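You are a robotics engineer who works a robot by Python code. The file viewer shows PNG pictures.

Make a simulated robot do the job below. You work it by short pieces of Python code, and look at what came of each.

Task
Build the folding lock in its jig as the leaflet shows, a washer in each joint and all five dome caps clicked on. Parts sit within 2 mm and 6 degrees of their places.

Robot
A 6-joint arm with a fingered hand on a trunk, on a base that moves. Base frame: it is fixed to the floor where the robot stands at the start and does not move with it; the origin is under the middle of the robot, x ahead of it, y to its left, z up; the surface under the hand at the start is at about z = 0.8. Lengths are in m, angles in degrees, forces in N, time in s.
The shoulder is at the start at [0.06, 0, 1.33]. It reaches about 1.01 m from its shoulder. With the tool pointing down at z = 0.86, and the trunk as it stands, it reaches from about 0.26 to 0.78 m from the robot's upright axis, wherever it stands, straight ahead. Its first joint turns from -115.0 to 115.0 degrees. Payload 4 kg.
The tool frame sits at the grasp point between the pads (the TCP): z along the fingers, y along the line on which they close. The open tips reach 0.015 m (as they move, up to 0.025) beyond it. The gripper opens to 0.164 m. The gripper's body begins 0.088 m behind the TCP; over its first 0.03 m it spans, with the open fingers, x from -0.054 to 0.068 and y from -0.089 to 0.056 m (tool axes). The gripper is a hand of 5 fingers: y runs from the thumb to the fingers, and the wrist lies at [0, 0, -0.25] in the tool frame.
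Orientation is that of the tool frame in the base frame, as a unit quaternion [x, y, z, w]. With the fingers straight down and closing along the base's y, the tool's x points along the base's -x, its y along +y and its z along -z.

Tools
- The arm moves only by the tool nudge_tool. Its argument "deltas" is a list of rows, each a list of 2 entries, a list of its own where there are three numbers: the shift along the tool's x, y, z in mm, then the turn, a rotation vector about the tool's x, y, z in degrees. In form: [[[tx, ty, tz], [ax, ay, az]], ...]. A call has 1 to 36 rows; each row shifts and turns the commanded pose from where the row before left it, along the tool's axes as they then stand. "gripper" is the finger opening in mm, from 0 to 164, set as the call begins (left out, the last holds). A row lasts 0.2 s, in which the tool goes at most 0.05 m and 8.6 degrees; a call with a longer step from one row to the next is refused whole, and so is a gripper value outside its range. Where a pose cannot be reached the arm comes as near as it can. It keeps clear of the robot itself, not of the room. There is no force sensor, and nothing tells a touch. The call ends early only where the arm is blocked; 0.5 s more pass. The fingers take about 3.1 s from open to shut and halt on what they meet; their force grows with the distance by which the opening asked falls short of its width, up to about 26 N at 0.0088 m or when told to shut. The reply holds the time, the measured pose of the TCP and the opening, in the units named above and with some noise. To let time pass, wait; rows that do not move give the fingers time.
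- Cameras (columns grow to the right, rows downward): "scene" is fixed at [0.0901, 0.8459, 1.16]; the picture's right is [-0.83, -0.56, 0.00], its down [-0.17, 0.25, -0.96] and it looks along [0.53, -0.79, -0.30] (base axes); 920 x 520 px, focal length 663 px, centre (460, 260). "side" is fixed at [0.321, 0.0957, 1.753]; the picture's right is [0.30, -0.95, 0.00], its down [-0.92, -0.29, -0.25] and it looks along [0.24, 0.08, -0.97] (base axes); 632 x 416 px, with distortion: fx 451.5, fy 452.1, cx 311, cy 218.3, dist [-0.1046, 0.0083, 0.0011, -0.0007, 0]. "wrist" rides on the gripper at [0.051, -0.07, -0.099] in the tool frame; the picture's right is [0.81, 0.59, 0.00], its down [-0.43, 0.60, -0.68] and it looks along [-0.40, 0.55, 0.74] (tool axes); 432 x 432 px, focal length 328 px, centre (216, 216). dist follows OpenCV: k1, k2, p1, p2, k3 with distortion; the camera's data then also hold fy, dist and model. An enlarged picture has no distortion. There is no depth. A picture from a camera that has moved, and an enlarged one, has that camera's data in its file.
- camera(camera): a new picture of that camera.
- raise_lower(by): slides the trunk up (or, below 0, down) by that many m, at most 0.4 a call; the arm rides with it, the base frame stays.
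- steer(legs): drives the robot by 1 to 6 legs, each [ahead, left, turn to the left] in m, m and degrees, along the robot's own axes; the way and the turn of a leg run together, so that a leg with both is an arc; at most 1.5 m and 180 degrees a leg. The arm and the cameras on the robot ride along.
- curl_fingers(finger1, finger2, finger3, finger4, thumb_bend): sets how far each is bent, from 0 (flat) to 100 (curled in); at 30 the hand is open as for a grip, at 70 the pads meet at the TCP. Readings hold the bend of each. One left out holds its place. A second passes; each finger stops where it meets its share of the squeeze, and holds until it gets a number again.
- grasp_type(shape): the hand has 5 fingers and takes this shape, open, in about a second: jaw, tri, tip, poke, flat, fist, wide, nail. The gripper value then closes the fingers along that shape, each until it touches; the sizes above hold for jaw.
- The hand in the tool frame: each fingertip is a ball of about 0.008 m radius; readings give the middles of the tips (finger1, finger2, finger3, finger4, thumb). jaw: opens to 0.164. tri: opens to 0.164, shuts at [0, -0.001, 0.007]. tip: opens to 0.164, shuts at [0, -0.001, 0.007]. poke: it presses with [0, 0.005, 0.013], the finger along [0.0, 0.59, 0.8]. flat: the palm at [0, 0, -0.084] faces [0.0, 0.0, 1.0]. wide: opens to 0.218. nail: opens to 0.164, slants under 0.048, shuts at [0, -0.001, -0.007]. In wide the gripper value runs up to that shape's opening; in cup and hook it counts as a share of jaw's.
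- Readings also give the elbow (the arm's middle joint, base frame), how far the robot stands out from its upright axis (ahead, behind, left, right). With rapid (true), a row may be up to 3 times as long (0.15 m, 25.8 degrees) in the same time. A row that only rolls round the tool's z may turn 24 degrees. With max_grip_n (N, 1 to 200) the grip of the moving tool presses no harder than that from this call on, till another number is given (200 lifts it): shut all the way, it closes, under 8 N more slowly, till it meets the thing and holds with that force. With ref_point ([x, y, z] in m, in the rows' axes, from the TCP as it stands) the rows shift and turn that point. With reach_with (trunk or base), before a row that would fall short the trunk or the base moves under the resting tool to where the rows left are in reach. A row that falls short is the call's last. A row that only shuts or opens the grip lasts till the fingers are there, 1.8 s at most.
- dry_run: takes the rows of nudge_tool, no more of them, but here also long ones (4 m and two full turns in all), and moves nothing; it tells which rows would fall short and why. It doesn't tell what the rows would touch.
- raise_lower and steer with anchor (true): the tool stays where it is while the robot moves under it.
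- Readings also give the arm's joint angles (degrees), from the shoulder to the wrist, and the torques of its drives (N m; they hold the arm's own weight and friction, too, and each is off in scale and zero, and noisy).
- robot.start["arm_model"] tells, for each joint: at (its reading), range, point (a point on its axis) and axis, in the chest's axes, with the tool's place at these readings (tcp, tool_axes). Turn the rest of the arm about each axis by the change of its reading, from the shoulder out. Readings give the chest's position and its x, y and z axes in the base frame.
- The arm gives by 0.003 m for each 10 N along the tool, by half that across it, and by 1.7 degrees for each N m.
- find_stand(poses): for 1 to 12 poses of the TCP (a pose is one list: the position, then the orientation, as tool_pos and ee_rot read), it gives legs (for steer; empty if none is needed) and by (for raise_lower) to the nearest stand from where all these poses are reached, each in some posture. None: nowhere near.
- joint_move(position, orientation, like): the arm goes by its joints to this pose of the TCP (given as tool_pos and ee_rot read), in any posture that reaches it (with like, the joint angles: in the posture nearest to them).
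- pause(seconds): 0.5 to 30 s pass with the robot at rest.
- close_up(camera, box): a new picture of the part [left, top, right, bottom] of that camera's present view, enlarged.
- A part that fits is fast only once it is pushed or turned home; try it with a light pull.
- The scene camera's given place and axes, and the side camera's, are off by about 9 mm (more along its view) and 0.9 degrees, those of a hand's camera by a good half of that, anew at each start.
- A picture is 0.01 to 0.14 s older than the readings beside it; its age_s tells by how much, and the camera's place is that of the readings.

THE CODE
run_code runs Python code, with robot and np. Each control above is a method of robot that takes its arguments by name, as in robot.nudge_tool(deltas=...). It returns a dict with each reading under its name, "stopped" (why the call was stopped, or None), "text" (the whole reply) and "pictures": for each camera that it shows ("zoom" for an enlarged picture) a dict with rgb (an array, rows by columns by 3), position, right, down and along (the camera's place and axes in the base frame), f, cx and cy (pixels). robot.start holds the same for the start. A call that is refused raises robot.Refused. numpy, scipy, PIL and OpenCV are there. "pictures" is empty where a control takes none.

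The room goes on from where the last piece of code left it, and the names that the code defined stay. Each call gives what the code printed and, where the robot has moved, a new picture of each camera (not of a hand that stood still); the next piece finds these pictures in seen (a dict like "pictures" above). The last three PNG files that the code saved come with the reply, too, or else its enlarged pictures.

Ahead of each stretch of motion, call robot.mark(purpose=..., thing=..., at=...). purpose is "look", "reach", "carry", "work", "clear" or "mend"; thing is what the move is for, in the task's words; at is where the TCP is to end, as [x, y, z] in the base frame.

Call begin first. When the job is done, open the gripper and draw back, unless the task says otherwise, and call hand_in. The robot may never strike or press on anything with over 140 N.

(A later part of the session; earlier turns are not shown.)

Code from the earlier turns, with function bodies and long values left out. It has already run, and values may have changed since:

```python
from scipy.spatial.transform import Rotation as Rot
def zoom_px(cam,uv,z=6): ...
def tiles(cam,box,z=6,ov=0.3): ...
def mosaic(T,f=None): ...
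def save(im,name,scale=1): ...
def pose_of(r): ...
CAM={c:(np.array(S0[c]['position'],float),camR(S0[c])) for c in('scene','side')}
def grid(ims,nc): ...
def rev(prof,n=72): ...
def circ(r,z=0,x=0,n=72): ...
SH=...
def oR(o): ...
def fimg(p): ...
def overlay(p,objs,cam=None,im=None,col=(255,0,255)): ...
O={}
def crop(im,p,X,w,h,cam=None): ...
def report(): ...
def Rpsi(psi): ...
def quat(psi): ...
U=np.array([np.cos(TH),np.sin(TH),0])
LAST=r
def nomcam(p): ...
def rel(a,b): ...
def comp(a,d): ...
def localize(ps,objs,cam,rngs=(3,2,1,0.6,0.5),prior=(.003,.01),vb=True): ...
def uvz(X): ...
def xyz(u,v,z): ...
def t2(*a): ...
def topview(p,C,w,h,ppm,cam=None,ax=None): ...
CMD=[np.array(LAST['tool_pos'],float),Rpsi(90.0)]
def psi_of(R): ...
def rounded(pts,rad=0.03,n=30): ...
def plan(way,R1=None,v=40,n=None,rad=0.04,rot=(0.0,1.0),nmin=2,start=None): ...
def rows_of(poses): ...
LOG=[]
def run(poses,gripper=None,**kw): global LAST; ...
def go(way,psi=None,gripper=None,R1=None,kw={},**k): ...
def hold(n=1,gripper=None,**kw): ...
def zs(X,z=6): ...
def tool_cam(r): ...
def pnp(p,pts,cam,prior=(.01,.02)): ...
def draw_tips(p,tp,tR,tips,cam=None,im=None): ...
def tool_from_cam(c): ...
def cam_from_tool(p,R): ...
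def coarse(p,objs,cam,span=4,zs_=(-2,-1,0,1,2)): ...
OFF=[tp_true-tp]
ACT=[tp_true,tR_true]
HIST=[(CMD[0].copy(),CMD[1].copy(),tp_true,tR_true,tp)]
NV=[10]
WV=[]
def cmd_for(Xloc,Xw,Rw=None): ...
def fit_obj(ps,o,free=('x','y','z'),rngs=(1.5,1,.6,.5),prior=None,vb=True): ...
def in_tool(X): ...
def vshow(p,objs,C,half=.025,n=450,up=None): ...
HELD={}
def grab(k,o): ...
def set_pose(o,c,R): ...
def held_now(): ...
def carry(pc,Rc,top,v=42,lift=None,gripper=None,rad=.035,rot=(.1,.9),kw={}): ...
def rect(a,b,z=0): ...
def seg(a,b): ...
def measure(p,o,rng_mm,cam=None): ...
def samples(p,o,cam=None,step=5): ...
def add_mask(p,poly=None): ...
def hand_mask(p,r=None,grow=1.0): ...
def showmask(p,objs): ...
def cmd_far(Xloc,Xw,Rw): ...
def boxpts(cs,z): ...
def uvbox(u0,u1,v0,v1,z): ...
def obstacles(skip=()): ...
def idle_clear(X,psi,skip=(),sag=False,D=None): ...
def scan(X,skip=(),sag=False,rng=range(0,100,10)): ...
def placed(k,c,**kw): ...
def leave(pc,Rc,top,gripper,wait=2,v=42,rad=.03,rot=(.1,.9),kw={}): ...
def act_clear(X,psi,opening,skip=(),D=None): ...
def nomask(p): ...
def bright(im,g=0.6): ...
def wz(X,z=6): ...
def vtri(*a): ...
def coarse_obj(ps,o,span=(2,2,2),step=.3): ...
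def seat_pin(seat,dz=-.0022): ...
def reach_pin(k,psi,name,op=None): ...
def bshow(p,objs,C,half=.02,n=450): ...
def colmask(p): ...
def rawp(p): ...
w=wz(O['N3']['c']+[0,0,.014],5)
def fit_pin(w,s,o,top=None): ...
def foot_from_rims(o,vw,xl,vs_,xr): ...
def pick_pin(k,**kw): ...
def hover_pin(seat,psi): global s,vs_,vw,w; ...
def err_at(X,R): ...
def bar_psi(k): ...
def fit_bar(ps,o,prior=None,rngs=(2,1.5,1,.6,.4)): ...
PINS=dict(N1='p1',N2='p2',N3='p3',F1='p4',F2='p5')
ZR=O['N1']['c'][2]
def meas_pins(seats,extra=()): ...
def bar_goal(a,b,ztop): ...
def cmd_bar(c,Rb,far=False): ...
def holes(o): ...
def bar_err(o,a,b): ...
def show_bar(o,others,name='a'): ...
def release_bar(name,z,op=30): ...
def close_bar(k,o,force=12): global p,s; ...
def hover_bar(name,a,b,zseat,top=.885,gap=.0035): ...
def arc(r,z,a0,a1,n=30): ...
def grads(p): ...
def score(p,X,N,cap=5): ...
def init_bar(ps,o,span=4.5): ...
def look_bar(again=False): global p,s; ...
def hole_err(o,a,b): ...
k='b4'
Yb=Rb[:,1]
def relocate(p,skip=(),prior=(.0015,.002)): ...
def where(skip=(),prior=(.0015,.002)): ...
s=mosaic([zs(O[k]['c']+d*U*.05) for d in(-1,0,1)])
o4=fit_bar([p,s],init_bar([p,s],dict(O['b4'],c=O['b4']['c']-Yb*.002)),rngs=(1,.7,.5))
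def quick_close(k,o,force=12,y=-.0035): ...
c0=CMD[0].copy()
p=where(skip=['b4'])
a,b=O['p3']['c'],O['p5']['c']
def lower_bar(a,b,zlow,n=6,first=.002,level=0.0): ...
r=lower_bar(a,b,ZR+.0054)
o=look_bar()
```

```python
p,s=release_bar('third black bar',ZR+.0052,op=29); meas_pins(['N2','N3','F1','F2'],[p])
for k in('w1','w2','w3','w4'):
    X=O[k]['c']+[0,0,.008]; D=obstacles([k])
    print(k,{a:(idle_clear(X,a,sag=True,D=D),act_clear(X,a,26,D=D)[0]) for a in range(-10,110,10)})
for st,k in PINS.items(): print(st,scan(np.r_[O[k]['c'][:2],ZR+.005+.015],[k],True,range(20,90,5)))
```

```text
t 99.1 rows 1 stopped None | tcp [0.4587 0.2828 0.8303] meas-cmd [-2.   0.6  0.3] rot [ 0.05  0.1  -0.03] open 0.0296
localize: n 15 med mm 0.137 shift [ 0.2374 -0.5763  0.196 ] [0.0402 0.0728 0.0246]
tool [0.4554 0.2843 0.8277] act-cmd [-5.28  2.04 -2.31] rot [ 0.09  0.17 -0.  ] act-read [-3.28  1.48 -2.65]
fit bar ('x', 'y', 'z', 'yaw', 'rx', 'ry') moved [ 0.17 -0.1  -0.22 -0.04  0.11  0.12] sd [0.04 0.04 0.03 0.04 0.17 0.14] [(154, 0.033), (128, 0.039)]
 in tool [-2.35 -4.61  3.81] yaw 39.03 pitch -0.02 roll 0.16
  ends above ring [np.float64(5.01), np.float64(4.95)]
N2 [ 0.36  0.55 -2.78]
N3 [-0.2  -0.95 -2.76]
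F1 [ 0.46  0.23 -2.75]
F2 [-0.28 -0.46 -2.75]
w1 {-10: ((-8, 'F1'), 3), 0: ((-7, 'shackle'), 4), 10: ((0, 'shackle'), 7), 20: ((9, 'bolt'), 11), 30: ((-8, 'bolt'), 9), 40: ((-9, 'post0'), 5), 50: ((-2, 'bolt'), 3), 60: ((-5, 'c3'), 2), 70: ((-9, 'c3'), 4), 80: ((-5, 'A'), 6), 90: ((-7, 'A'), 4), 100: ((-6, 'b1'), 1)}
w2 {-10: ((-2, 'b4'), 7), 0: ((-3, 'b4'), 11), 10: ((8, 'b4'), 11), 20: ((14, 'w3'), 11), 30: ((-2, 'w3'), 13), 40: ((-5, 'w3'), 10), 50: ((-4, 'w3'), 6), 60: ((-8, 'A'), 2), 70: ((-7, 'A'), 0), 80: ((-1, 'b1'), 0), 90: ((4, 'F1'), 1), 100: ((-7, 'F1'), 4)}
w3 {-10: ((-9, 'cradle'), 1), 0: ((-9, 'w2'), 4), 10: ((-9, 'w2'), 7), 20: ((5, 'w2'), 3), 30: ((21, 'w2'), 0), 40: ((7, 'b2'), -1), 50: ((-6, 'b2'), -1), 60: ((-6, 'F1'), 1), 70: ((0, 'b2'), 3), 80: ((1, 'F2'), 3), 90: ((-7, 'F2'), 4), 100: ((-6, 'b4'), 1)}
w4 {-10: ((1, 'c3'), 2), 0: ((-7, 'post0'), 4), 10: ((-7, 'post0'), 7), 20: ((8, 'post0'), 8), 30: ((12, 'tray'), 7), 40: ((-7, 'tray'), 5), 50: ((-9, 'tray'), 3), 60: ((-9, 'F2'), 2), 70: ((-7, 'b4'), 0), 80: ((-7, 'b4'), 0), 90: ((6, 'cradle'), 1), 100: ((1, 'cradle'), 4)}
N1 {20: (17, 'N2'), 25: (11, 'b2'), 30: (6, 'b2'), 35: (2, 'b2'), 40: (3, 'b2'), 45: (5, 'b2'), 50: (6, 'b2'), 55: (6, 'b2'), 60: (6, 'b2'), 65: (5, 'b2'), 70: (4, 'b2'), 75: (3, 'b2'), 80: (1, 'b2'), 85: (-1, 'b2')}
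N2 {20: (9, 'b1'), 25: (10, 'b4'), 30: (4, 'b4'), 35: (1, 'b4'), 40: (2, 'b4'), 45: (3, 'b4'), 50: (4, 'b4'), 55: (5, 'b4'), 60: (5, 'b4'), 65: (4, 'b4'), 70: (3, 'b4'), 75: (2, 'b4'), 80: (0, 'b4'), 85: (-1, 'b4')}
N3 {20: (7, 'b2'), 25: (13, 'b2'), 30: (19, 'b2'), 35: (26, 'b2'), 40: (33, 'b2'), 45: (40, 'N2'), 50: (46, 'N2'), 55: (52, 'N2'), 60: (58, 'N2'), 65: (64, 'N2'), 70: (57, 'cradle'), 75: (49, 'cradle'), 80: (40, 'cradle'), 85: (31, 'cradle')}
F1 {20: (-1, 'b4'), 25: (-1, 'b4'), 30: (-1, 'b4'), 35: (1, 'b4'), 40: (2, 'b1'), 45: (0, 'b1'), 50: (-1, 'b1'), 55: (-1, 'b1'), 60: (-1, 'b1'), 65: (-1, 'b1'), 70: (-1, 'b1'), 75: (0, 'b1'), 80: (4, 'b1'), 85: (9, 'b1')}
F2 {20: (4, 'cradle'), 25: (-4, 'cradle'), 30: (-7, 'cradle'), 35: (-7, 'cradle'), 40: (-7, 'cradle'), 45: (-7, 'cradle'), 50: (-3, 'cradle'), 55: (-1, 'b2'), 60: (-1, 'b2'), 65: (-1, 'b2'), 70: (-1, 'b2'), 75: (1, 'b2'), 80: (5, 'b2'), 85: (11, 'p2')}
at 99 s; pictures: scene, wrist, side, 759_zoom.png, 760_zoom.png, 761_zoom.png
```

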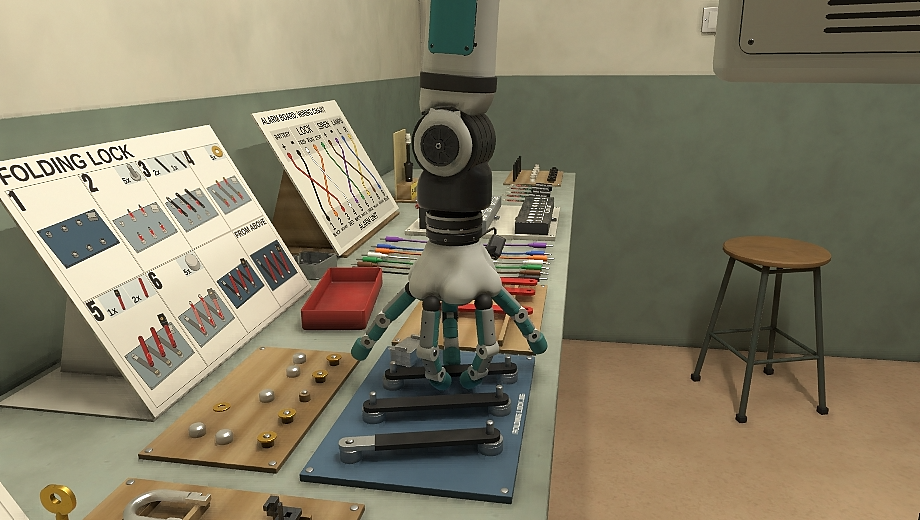

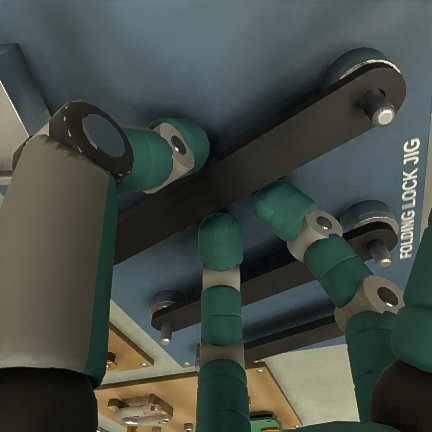

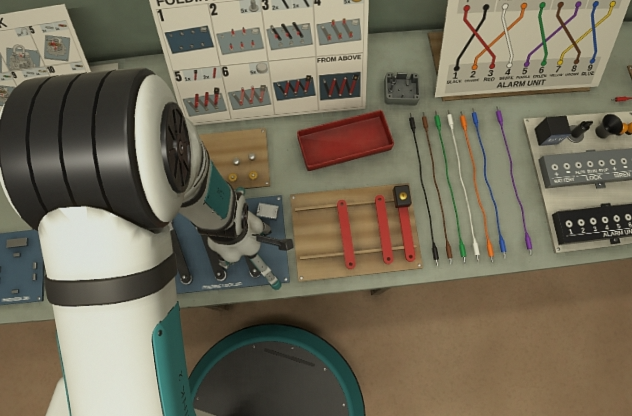

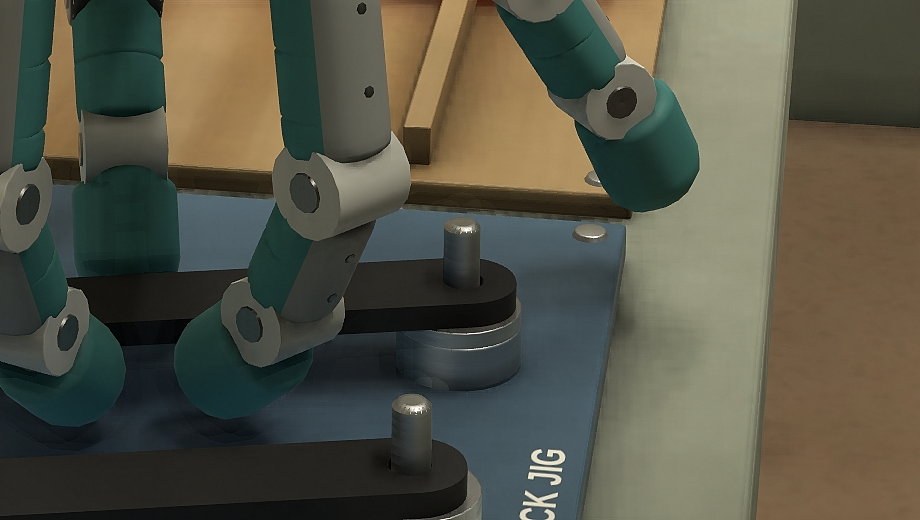

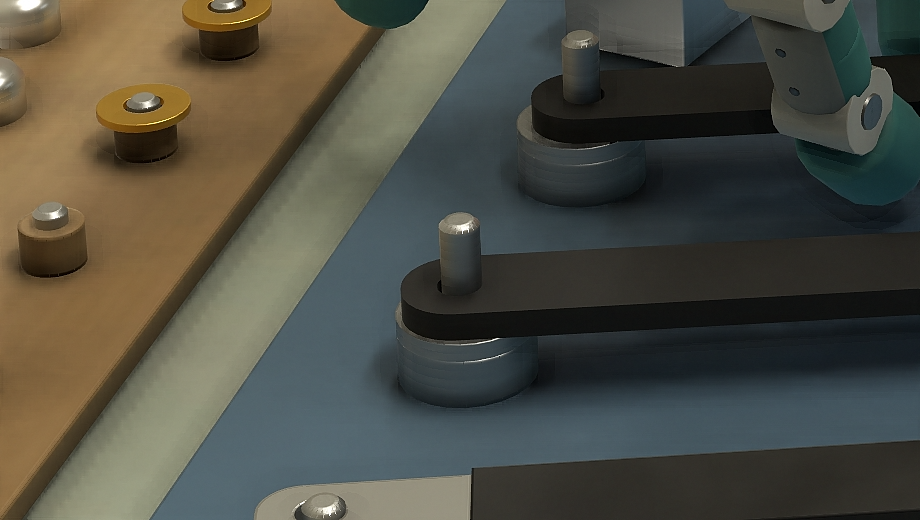

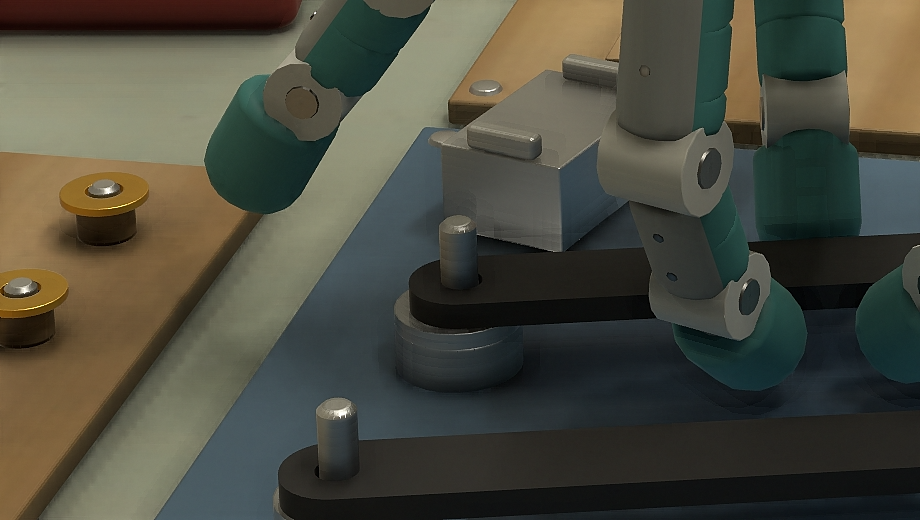

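```python
SH['washer']=[('hull',rev([(8.8,0),(9,.2),(9,1.3),(8.8,1.5)]))]
SH['washerh']=[('hull',rev([(8.8,0),(9,.2),(9,1.3),(8.8,1.5)])),('loop',circ(3.95,1.5))]
W_L=np.array([0,-.0009,.0072])   # washer's mid-plane in the tool frame
def reach_w(k,psi,name,op=26,L=None,dz=.00075,top=.878):
    L=W_L if L is None else L
    pc,Rc=cmd_far(L,O[k]['c']+[0,0,dz+.0012],Rpsi(psi))
    robot.mark(purpose='reach',thing=name,at=pc.round(4).tolist())
    r=leave(pc,Rc,top,op,wait=0); print(r['fingertips']); p=where(); print('in tool',in_tool(O[k]['c']+[0,0,dz])*1e3); return p
p=reach_w('w4',24,'first washer',op=25.5)
s=zs(O['w4']['c']); save(grid([bshow(q,[O['w4']],O['w4']['c'],half=.03,n=520) for q in(p,s)],2),'a')
```

```text
t 106.3 rows 32 stopped None | tcp [0.6123 0.3144 0.8243] meas-cmd [-2.3 -0.6 -0.3] rot [ 0.02  0.33 -0.21] open 0.0249
[[0.1132, -0.0363, -0.011], [0.0125, 0.0162, 0.0053], [-0.0121, 0.0159, 0.0069], [-0.1135, -0.0354, -0.0108], [-0.0005, -0.0205, 0.0071]]
localize: n 13 med mm 0.053 shift [-0.2972 -0.2578  0.0441] [ 0.0789 -0.1276  0.1133]
tool [0.611  0.3163 0.8223] act-cmd [-3.55  1.29 -2.34] rot [ 0.1   0.21 -0.09] act-read [-1.26  1.91 -2.05]
in tool [ 0.0761 -1.2475  8.6108]
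at 106 s; pictures: scene, wrist, side, a.png
```

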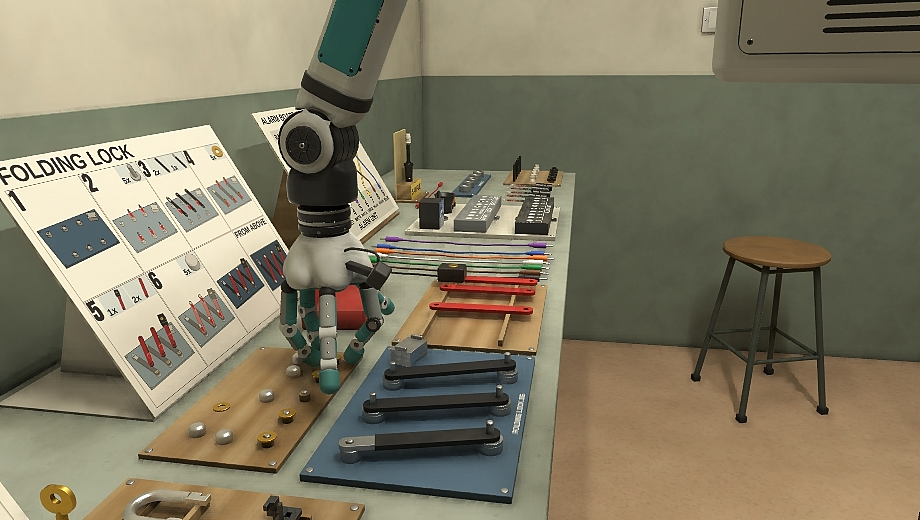

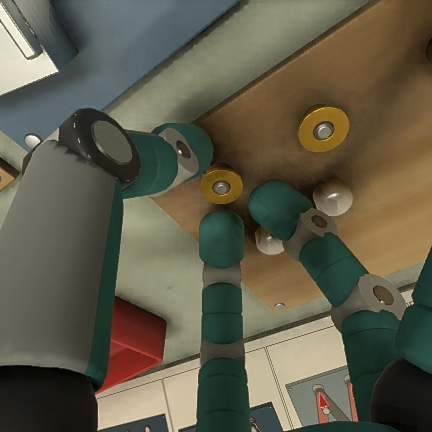

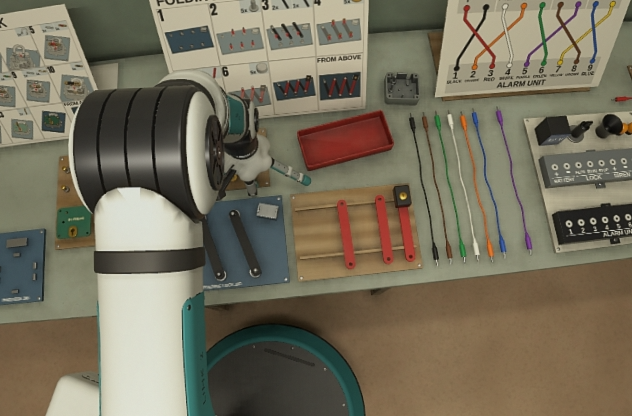

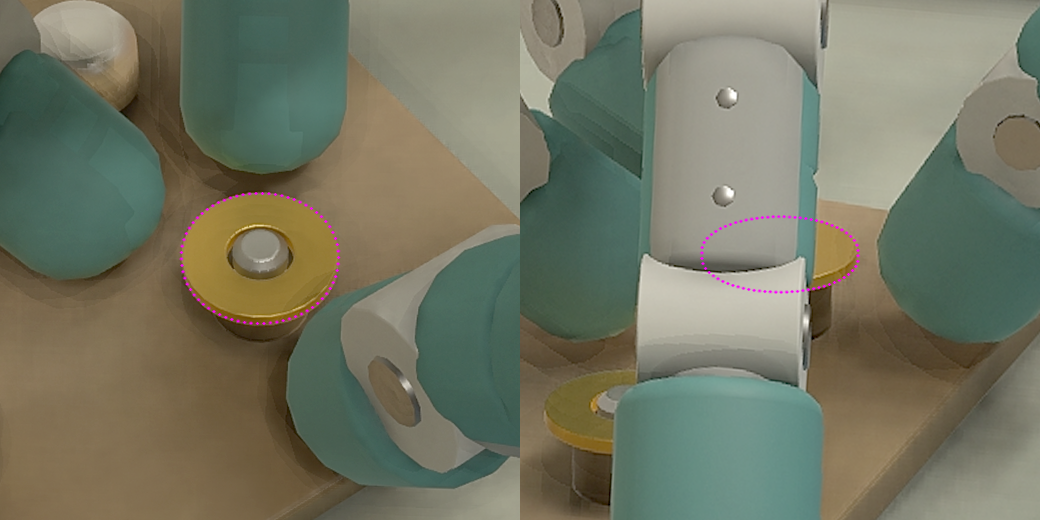

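```python
def plan(way,R1=None,v=40,n=None,rad=0.04,rot=(0.0,1.0),nmin=2,start=None):
    p0,R0=start or CMD; R1=R0 if R1 is None else R1
    path=rounded([p0]+list(way),rad); cs=np.r_[0,np.cumsum(np.linalg.norm(np.diff(path,axis=0),axis=1))]; L=cs[-1]
    rv=Rot.from_matrix(R0.T@R1).as_rotvec(); ang=np.degrees(np.linalg.norm(rv))
    N=n or max(nmin,int(np.ceil(1.55*L*1e3/v))); t0,t1=[np.arccos(1-2*x)/np.pi for x in rot]
    xs=np.linspace(0,1,201); qq=np.cumsum(np.minimum(1,np.minimum(xs,1-xs)/.12)); qq=(qq-qq[0])/(qq[-1]-qq[0])
    while True:
        t=np.arange(1,N+1)/N; s=(1-np.cos(np.pi*t))/2; q=np.interp((t-t0)/(t1-t0),xs,qq)
        if np.max(np.diff(np.r_[0,q]))*ang<8.45 and np.max(np.diff(np.r_[0,s]))*L<0.048: break
        N+=1
    ps=np.c_[[np.interp(s*L,cs,path[:,i]) for i in range(3)]].T if L>1e-9 else np.tile(p0,(N,1))
    return [(p,R0@Rot.from_rotvec(rv*k).as_matrix()) for p,k in zip(ps,q)]
def close_w(k,force=5,dz=.00075,L=None,n=4):
    L=W_L if L is None else L
    pc,Rc=cmd_for(L,O[k]['c']+[0,0,dz]); print('corr',(pc-CMD[0])*1e3)
    r=run([(pc,CMD[1].copy())]*n,gripper=0,max_grip_n=force); print(r['fingertips'])
    O[k]['held']=True; HELD.clear(); HELD.update(k=k,L=L+[0,0,dz-.0007],R=ACT[1].T)
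def fit_washer(ps,o,span=(2.4,2.4,2.4)):
    o=coarse_obj(ps,dict(o,t='washerh'),span=span,step=.3)
    return fit_obj(ps,o,free=('x','y','z','rx','ry'),rngs=(.8,.6,.4,.3),prior=dict(x=.001,y=.001,z=.001,rx=.08,ry=.08))
PTOP=ZR+.01722
def look_w(st):
    global p,s,w
    p=where(); o=held_now(); s=zs(o['c']); w=wz(o['c'],5)
    o=fit_washer([nomask(w),s],o); pin=O[PINS[st]]; d=o['c']-pin['c']
    print(' in tool',np.round(in_tool(o['c'])*1e3,2),'to pin xy',np.round(d[:2]*1e3,2),'over pin top',round((o['c'][2]-PTOP)*1e3,2),'tilt',np.round(np.degrees([o['rx'],o['ry']]),1))
    grab(HELD['k'],o); return [bshow(q,ob,o['c']-[0,0,.003],n=480) for ob in([o,pin],[]) for q in(w,s)]
def hover_w(st,psi,name,top=.876):
    pin=O[PINS[st]]['c']; pc,Rc=cmd_far(HELD['L'],np.r_[pin[:2],PTOP+.0035],Rpsi(psi))
    robot.mark(purpose='carry',thing=name,at=(pc-[0,0,.008]).round(4).tolist())
    c0=CMD[0].copy(); ps=[(c0+[0,0,.003],CMD[1].copy()),(c0+[0,0,.010],CMD[1].copy())]
    a_=c0.copy();a_[2]=top; b_=pc.copy(); b_[2]=top
    ps+=plan([a_,b_,pc],Rc,v=42,rad=.025,rot=(.08,.92),start=ps[-1])[1:]
    r=run(ps); print(r['fingertips']); return look_w(st)
close_w('w4')
w=wz(O['w4']['c'],5); save(bright(w),'b')
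print(LAST['opening'])
if .010<LAST['opening']<.021: save(grid(hover_w('N3',45,'first washer'),2),'a')
```

```text
corr [-0.3477 -0.068  -1.4112]
t 107.6 rows 4 stopped None | tcp [0.6127 0.3144 0.824 ] meas-cmd [-1.5 -0.6  0.8] rot [ 0.02  0.33 -0.21] open 0.0141
[[0.1062, -0.0349, -0.0062], [0.0079, 0.0103, 0.0065], [-0.008, 0.0103, 0.0052], [-0.1066, -0.0348, -0.0047], [-0.0003, -0.0157, 0.0074]]
0.0141
t 110.5 rows 11 stopped None | tcp [0.4156 0.2419 0.8513] meas-cmd [0.7 1.4 3.1] rot [ 0.07 -0.17 -0.2 ] open 0.0
[[0.0945, -0.0305, 0.002], [0.0064, 0.0032, 0.0104], [-0.0043, 0.0034, 0.0105], [-0.1008, -0.0328, 0.0009], [0.0002, -0.0042, 0.0064]]
localize: n 21 med mm 0.133 shift [-0.1557 -0.618   0.3054] [ 0.0847 -0.0357  0.1104]
tool [0.4131 0.2434 0.8494] act-cmd [-1.82  2.83  1.23] rot [ 0.15 -0.2  -0.09] act-read [-2.52  1.45 -1.86]
fit washerh ('x', 'y', 'z', 'rx', 'ry') moved [-0.13  0.04 -0.28  3.6   1.01] sd [0.45 0.8  0.41 1.05 1.73] [(8, 0.049)]
 in tool [-2.65 -1.59  5.43] to pin xy [ 3.7  -1.03] over pin top 7.94 tilt [3.6 0.5]
at 110 s; pictures: scene, wrist, side, b.png, a.png
```

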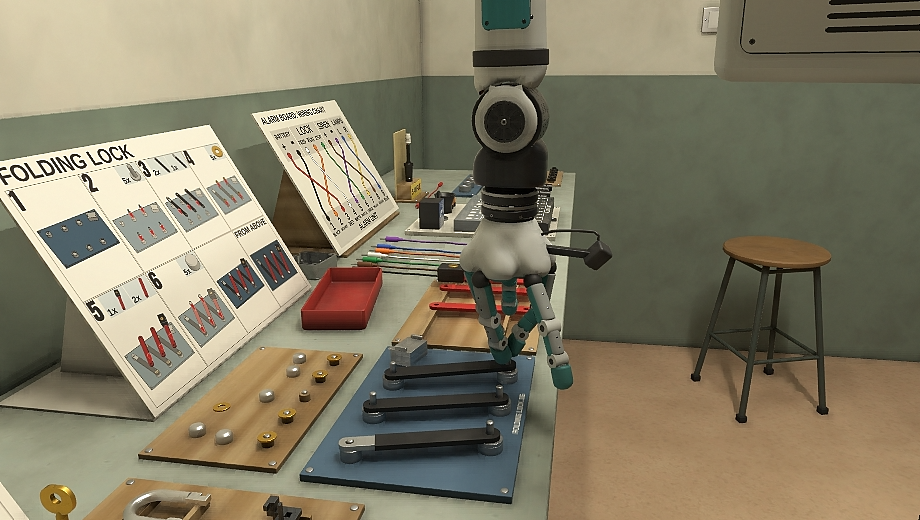

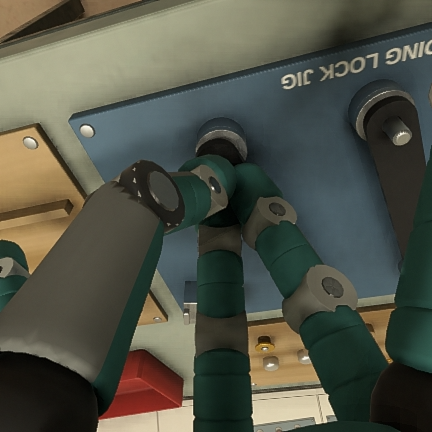

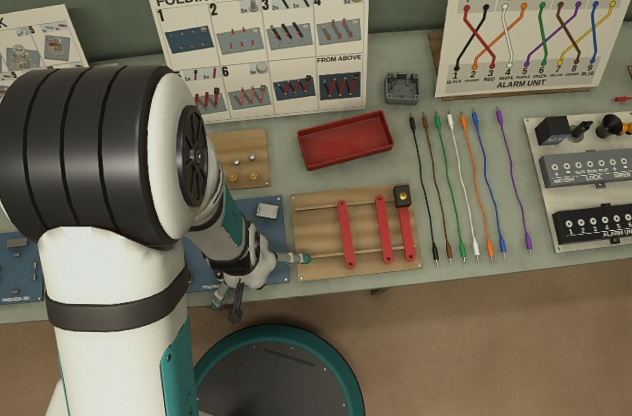

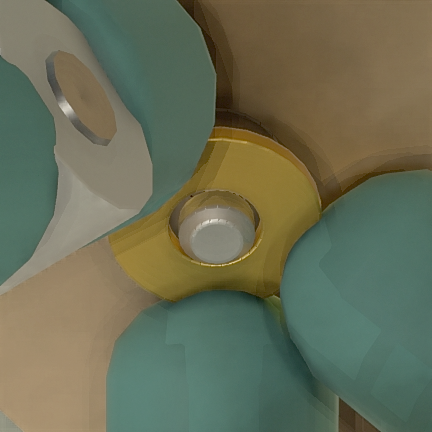

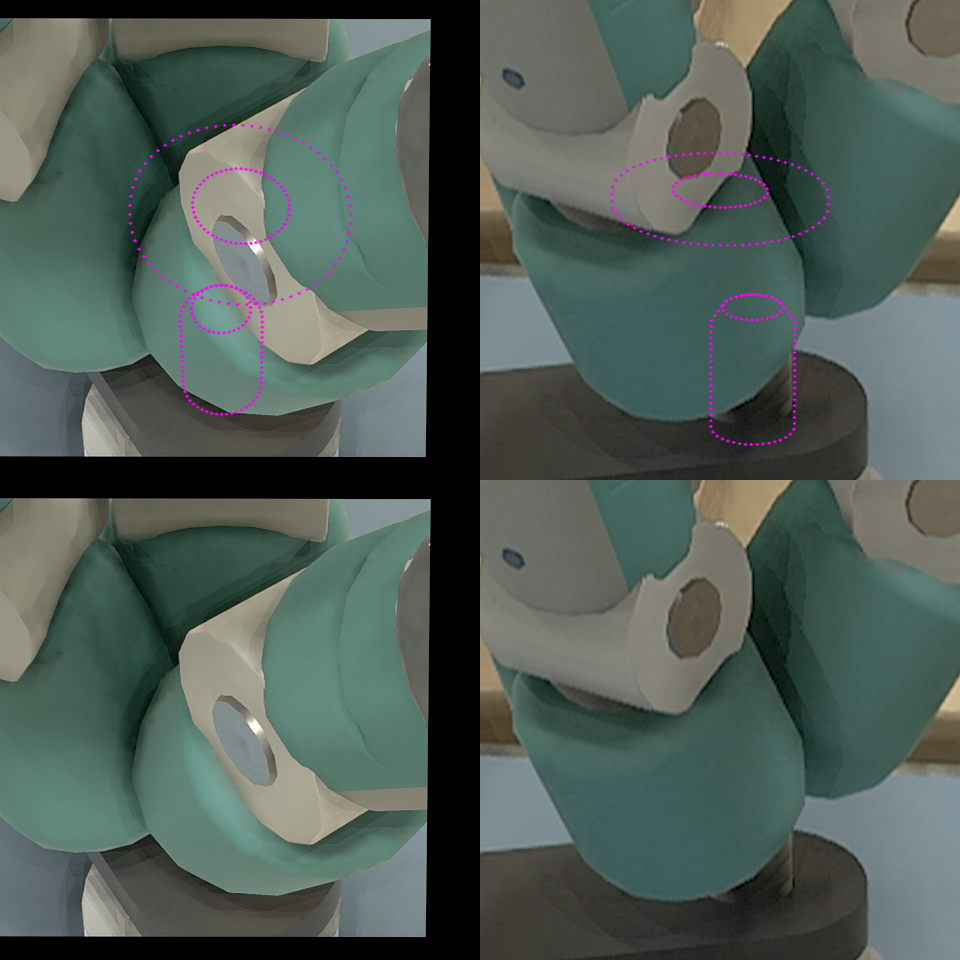

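```python
del HIST[-1]
Cw4=np.r_[(O['w3']['c']+(O['w3']['c']-O['w2']['c'])/2)[:2],O['w3']['c'][2]]
s=zs(Cw4); save(bright(s),'a'); d=zoom_px('side',(235,165),5); save(d,'b')
for c_,R_,r in LOG[-3:]: print(r['joint torques'],r['fingertips'])
```

```text
[-0.63, -24.79, 0.5, -5.35, 0.07, -0.03, 0.02] [[0.1132, -0.0363, -0.011], [0.0125, 0.0162, 0.0053], [-0.0121, 0.0159, 0.0069], [-0.1135, -0.0354, -0.0108], [-0.0005, -0.0205, 0.0071]]
[-0.88, -23.82, 0.43, -4.21, 0.12, 0.03, 0.04] [[0.1062, -0.0349, -0.0062], [0.0079, 0.0103, 0.0065], [-0.008, 0.0103, 0.0052], [-0.1066, -0.0348, -0.0047], [-0.0003, -0.0157, 0.0074]]
[0.68, -12.55, 0.88, 0.4, 0.1, 0.5, 0.02] [[0.0945, -0.0305, 0.002], [0.0064, 0.0032, 0.0104], [-0.0043, 0.0034, 0.0105], [-0.1008, -0.0328, 0.0009], [0.0002, -0.0042, 0.0064]]
at 110 s; pictures: a.png, b.png
```

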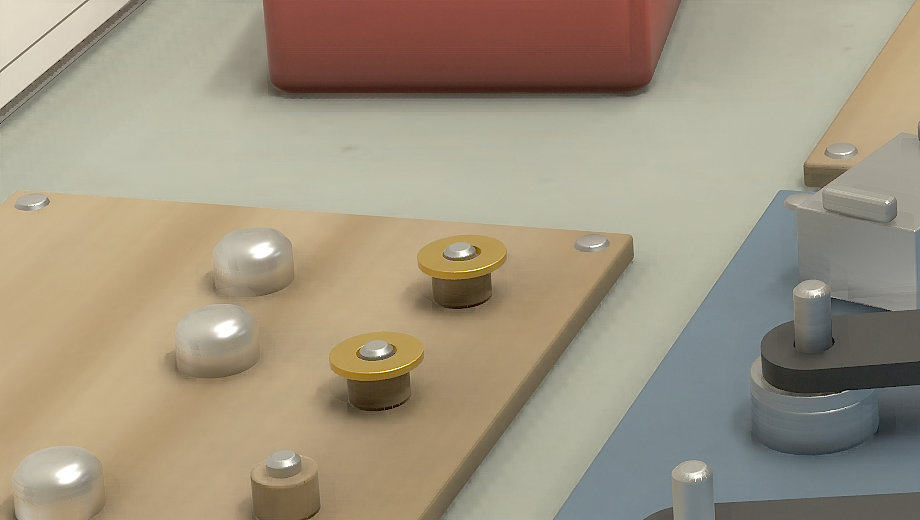

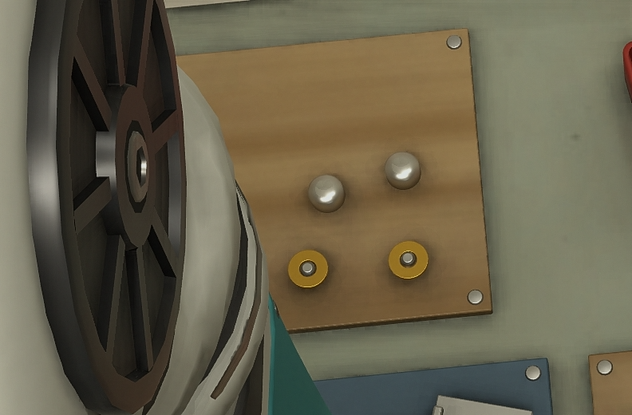

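```python
O['w4'].update(c=Cw4,rx=0,ry=0,t='washer',held=False); O['w4'].pop('yaw',None); HELD.clear()
o=fit_obj([s],O['w4'],free=('x','y')); O['w4']['c']=o['c']
W_L=np.array([0,-.0009,.0050])
def reach_w(k,psi,name,op=26,L=None,dz=.00075,top=.878,purpose='reach',up=.0008):
    L=W_L if L is None else L
    pc,Rc=cmd_far(L,O[k]['c']+[0,0,dz+up],Rpsi(psi))
    robot.mark(purpose=purpose,thing=name,at=pc.round(4).tolist())
    r=leave(pc,Rc,top,op,wait=0); print(r['fingertips'],r['joint torques']); p=where(); print('in tool',in_tool(O[k]['c']+[0,0,dz])*1e3); return p
p=reach_w('w4',24,'first washer',op=25.5,purpose='mend')
s=zs(O['w4']['c']); s2=zs(O['p3']['c']+[0,0,.012]); save(grid([bshow(q,[O['w4']],O['w4']['c'],half=.03,n=420) for q in(p,s)]+[bshow(s2,[O['p3'],O['b4']],O['p3']['c']+[0,0,.01],n=420)],3),'a')
```

```text
fit washer ('x', 'y') moved [-0.36 -0.29] sd [0.08 0.08] [(43, 0.049)]
t 113.1 rows 11 stopped None | tcp [0.6113 0.3145 0.8239] meas-cmd [-2.7 -0.3  2. ] rot [-0.16  0.19  0.2 ] open 0.0248
[[0.1125, -0.0359, -0.012], [0.0115, 0.0167, 0.006], [-0.0124, 0.0154, 0.0077], [-0.112, -0.0371, -0.0111], [0.0001, -0.021, 0.0075]] [-0.06, -25.36, 1.1, -4.73, 0.19, -0.04, 0.03]
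localize: n 12 med mm 0.051 shift [-0.4278 -0.3733  0.2335] [ 0.1535 -0.04    0.0869]
tool [0.6115 0.3165 0.8204] act-cmd [-2.49  1.69 -1.45] rot [-0.01  0.15  0.29] act-read [ 0.25  1.96 -3.46]
in tool [ 0.1358 -2.2236  6.8024]
at 113 s; pictures: scene, wrist, side, a.png
```

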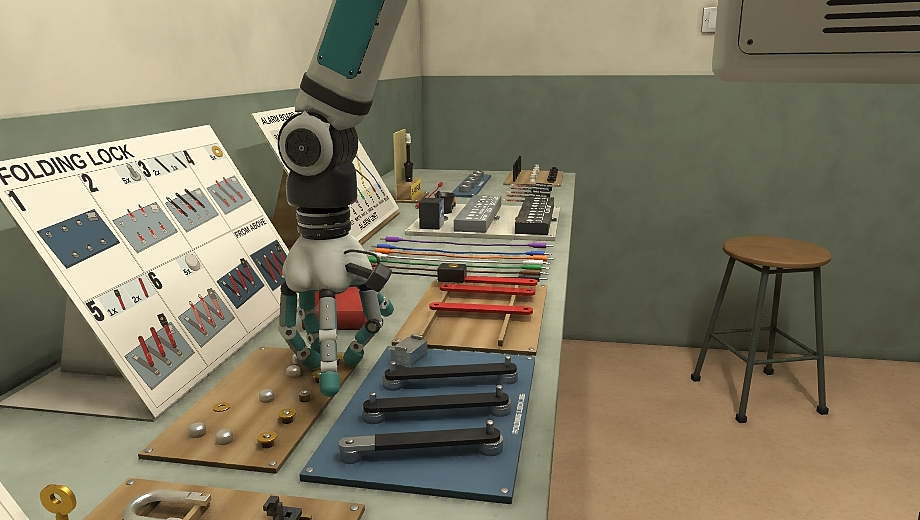

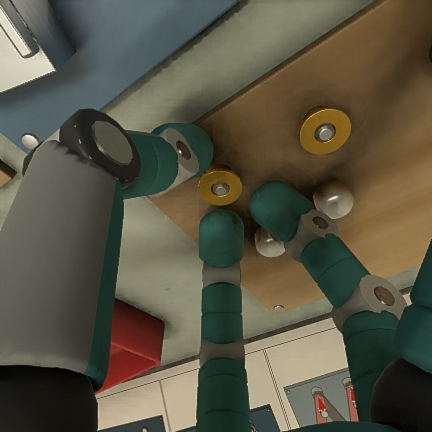

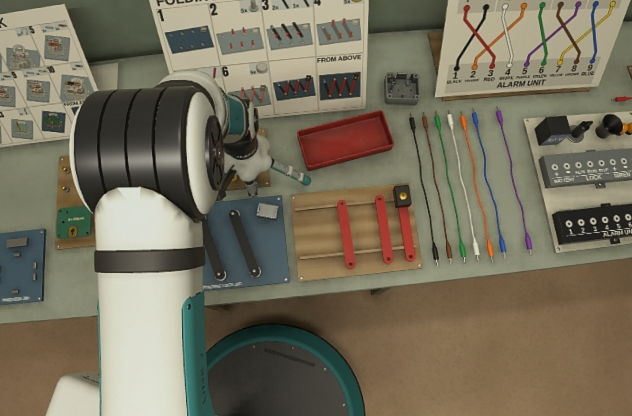

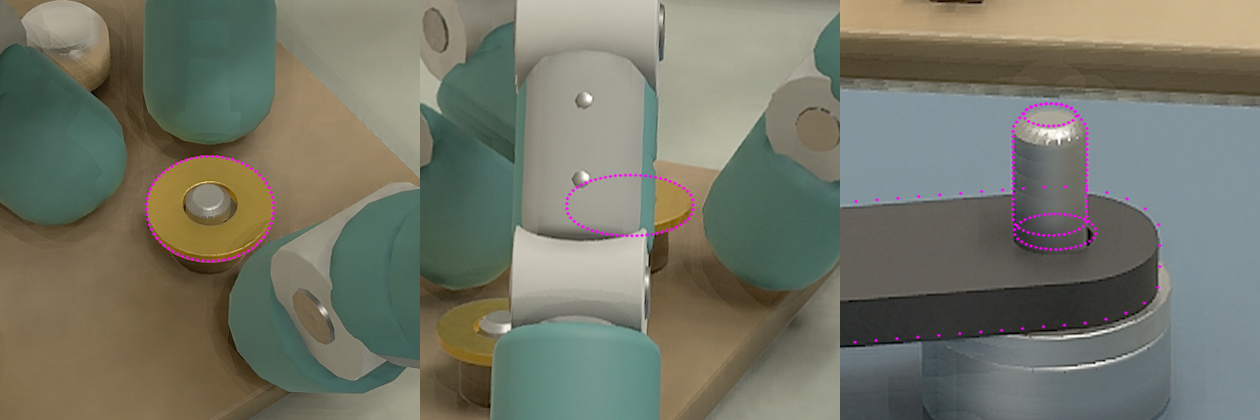

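```python
k='w4'
pc,Rc=cmd_for(W_L,O[k]['c']+[0,0,.00075]); r=go([pc],n=2); print(r['fingertips'],r['joint torques'])
p=where(); print('in tool',in_tool(O[k]['c']+[0,0,.00075])*1e3)
r=hold(3,gripper=0,max_grip_n=5); print(r['fingertips'],r['joint torques'])
w=wz(O[k]['c'],5); p=where(skip=[k]); w['cam']=p['cam']
o=fit_washer([nomask(w)],O[k],span=(1.5,1.5,0)); print(in_tool(o['c'])*1e3)
save(grid([bshow(w,ob,O[k]['c'],half=.017,n=520) for ob in([o],[])],2),'a')
```

```text
t 113.7 rows 2 stopped None | tcp [0.6117 0.3137 0.8213] meas-cmd [-1.1 -0.6  1.2] rot [-0.03 -0.03  0.2 ] open 0.0253
[[0.1125, -0.0359, -0.012], [0.0115, 0.0167, 0.006], [-0.0126, 0.0176, 0.0075], [-0.112, -0.0371, -0.0111], [-0.0001, -0.0202, 0.0059]] [-0.54, -22.79, 1.16, -4.0, 0.05, 0.22, 0.07]
localize: n 12 med mm 0.048 shift [-0.0202 -0.2652  0.0542] [0.0637 0.0493 0.1045]
tool [0.6105 0.3157 0.8194] act-cmd [-2.23  1.4  -0.67] rot [0.03 0.02 0.3 ] act-read [-1.16  2.04 -1.88]
in tool [ 0.3725 -1.0219  5.7781]
t 114.8 rows 3 stopped None | tcp [0.6115 0.3137 0.821 ] meas-cmd [-1.3 -0.6  0.9] rot [-0.13  0.03  0.2 ] open 0.015
[[0.1085, -0.0348, -0.0063], [0.0087, 0.0127, 0.0056], [-0.0087, 0.0115, 0.0056], [-0.1081, -0.0354, -0.0071], [0.0005, -0.0134, 0.0067]] [-0.52, -23.19, 0.4, -4.08, 0.07, 0.24, -0.01]
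localize: n 11 med mm 0.05 shift [ 0.2687 -0.4776  0.1332] [0.1593 0.0346 0.0966]
tool [0.6103 0.3157 0.8191] act-cmd [-2.45  1.34 -0.99] rot [0.03 0.07 0.3 ] act-read [-1.18  1.99 -1.9 ]
fit washerh ('x', 'y', 'z', 'rx', 'ry') moved [ 0.17 -0.17 -0.26 -1.52 -0.96] sd [0.43 0.09 0.53 1.11 0.9 ] [(84, 0.039)]
[ 0.5044 -0.8652  6.4666]
at 115 s; pictures: scene, wrist, side, a.png
```

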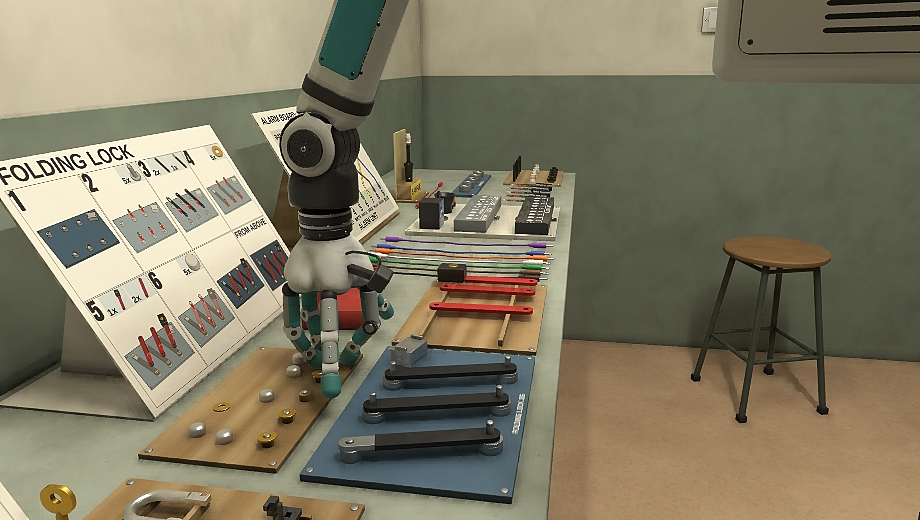

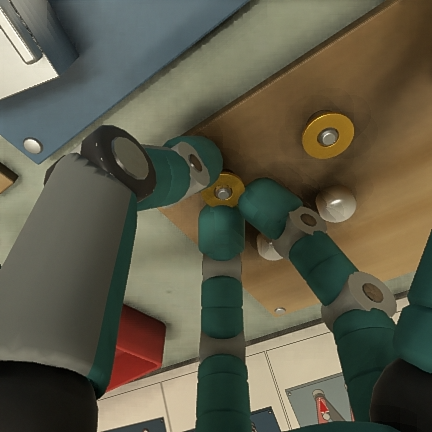

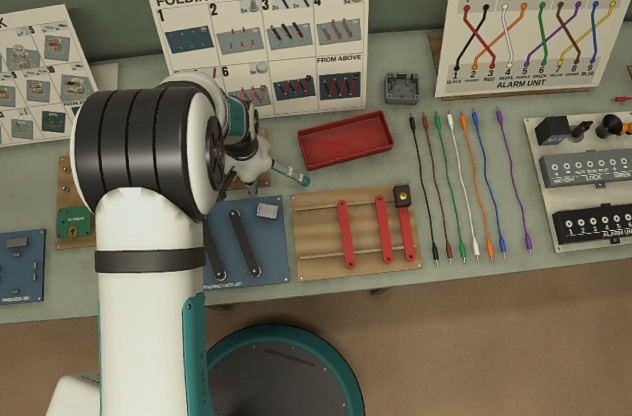

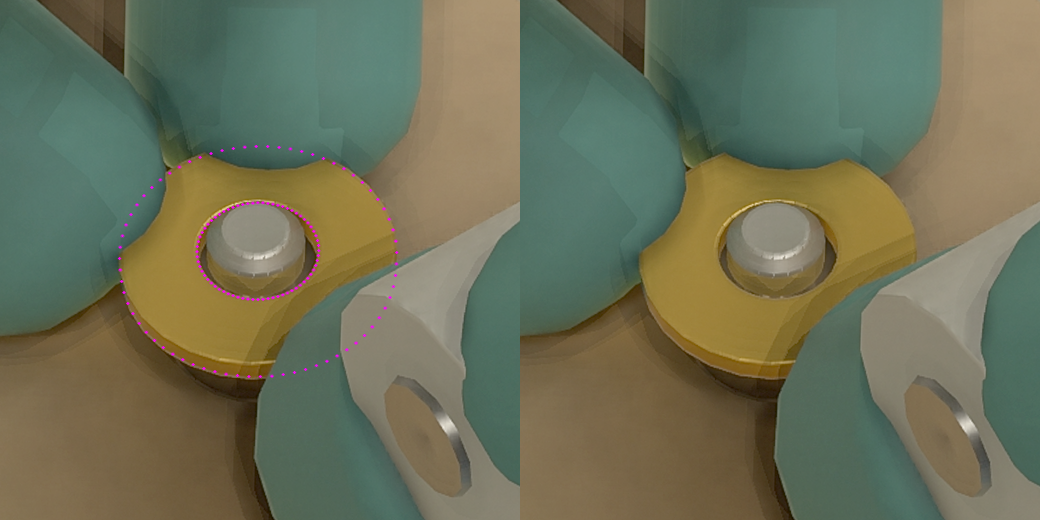

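```python
del HIST[-2:]
grab(k,o)
robot.mark(purpose='carry',thing='first washer',at=[.415,.24,.842])
c0=CMD[0].copy(); r=run([(c0+[0,0,z],CMD[1].copy()) for z in(.002,.006,.012)]); print(r['fingertips'])
p=where(); w=wz(held_now()['c'],5); o=fit_washer([nomask(w)],held_now(),span=(1.5,1.5,0)); print(in_tool(o['c'])*1e3,np.degrees([o['rx'],o['ry']]))
save(grid([bshow(w,ob,o['c'],half=.017,n=520) for ob in([o],[])],2),'a')
```

```text
t 115.9 rows 3 stopped None | tcp [0.6096 0.313  0.8343] meas-cmd [-3.2 -1.3  2.2] rot [-0.13  0.03  0.2 ] open 0.015
[[0.093, -0.0311, 0.0032], [0.0087, 0.0127, 0.0056], [-0.0082, 0.0115, 0.0062], [-0.0943, -0.0294, 0.0029], [0.0005, -0.0134, 0.0067]]
localize: n 13 med mm 0.049 shift [-0.405  -0.5816  0.4992] [0.1305 0.0245 0.0917]
tool [0.609  0.3155 0.8304] act-cmd [-3.8   1.17 -1.71] rot [0.   0.06 0.29] act-read [-0.62  2.51 -3.92]
fit washerh ('x', 'y', 'z', 'rx', 'ry') moved [ 0.05 -0.14 -0.13 -0.09  0.82] sd [0.43 0.09 0.53 1.02 0.9 ] [(84, 0.04)]
[ 0.5029 -0.4781  6.5929] [-1.6368 -0.1493]
at 116 s; pictures: scene, wrist, side, a.png
```

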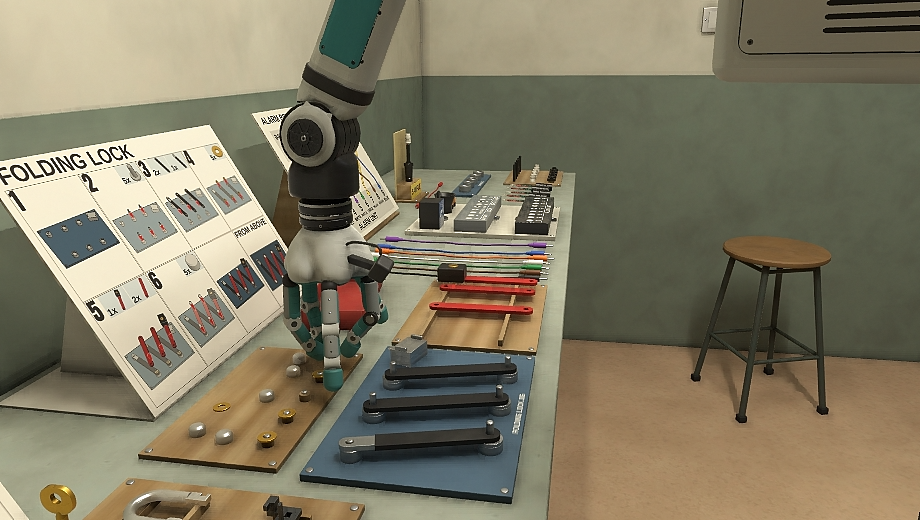

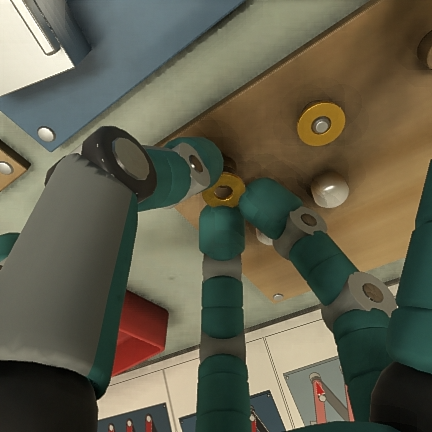

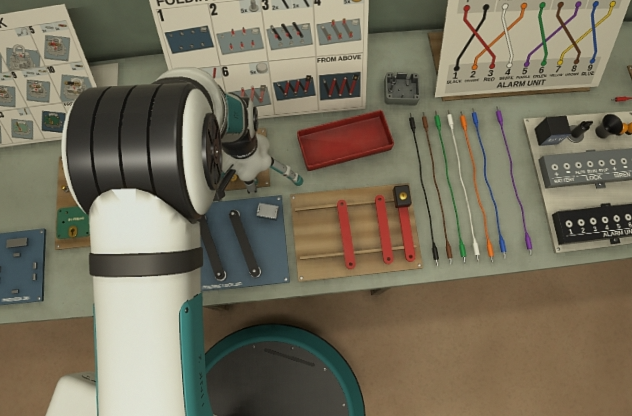

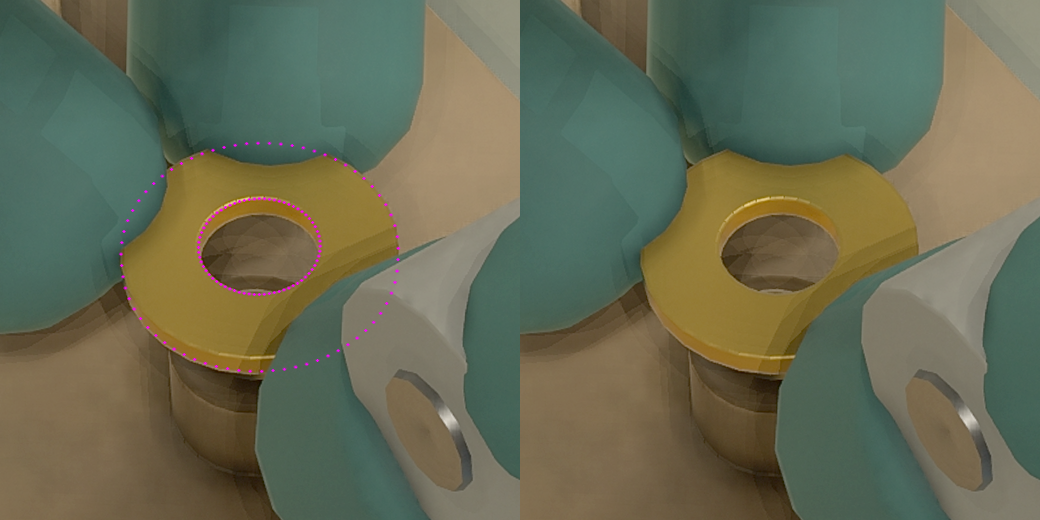

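```python
grab(k,o)
def hover_w(st,psi,name,top=.876):
    pin=O[PINS[st]]['c']; pc,Rc=cmd_far(HELD['L'],np.r_[pin[:2],PTOP+.003],Rpsi(psi))
    robot.mark(purpose='carry',thing=name,at=(pc-[0,0,.008]).round(4).tolist())
    r=carry(pc,Rc,top,rad=.025,rot=(.08,.92),v=38); print(r['fingertips']); return look_w(st)
save(grid(hover_w('N3',42,'first washer'),2),'a')
```

```text
t 118.7 rows 11 stopped None | tcp [0.4135 0.2398 0.8475] meas-cmd [-1.4 -0.1  0.5] rot [-0.1   0.01 -0.15] open 0.014
[[0.093, -0.0311, 0.0032], [0.0087, 0.0131, 0.0064], [-0.0076, 0.0118, 0.0062], [-0.0943, -0.0294, 0.0029], [0.0005, -0.0134, 0.0067]]
localize: n 25 med mm 0.126 shift [ 0.0372 -0.5003  0.1138] [0.1574 0.0856 0.0263]
tool [0.4112 0.2408 0.8449] act-cmd [-3.72  0.92 -2.03] rot [ 0.06  0.1  -0.12] act-read [-2.35  0.98 -2.57]
fit washerh ('x', 'y', 'z', 'rx', 'ry') moved [ 0.09  0.05 -0.2   1.44  2.59] sd [0.06 0.04 0.05 0.41 0.46] [(80, 0.062), (47, 0.056)]
 in tool [ 1.09 -1.05  5.89] to pin xy [-0.52 -0.5 ] over pin top 2.97 tilt [-0.1  2. ]
at 119 s; pictures: scene, wrist, side, a.png
```

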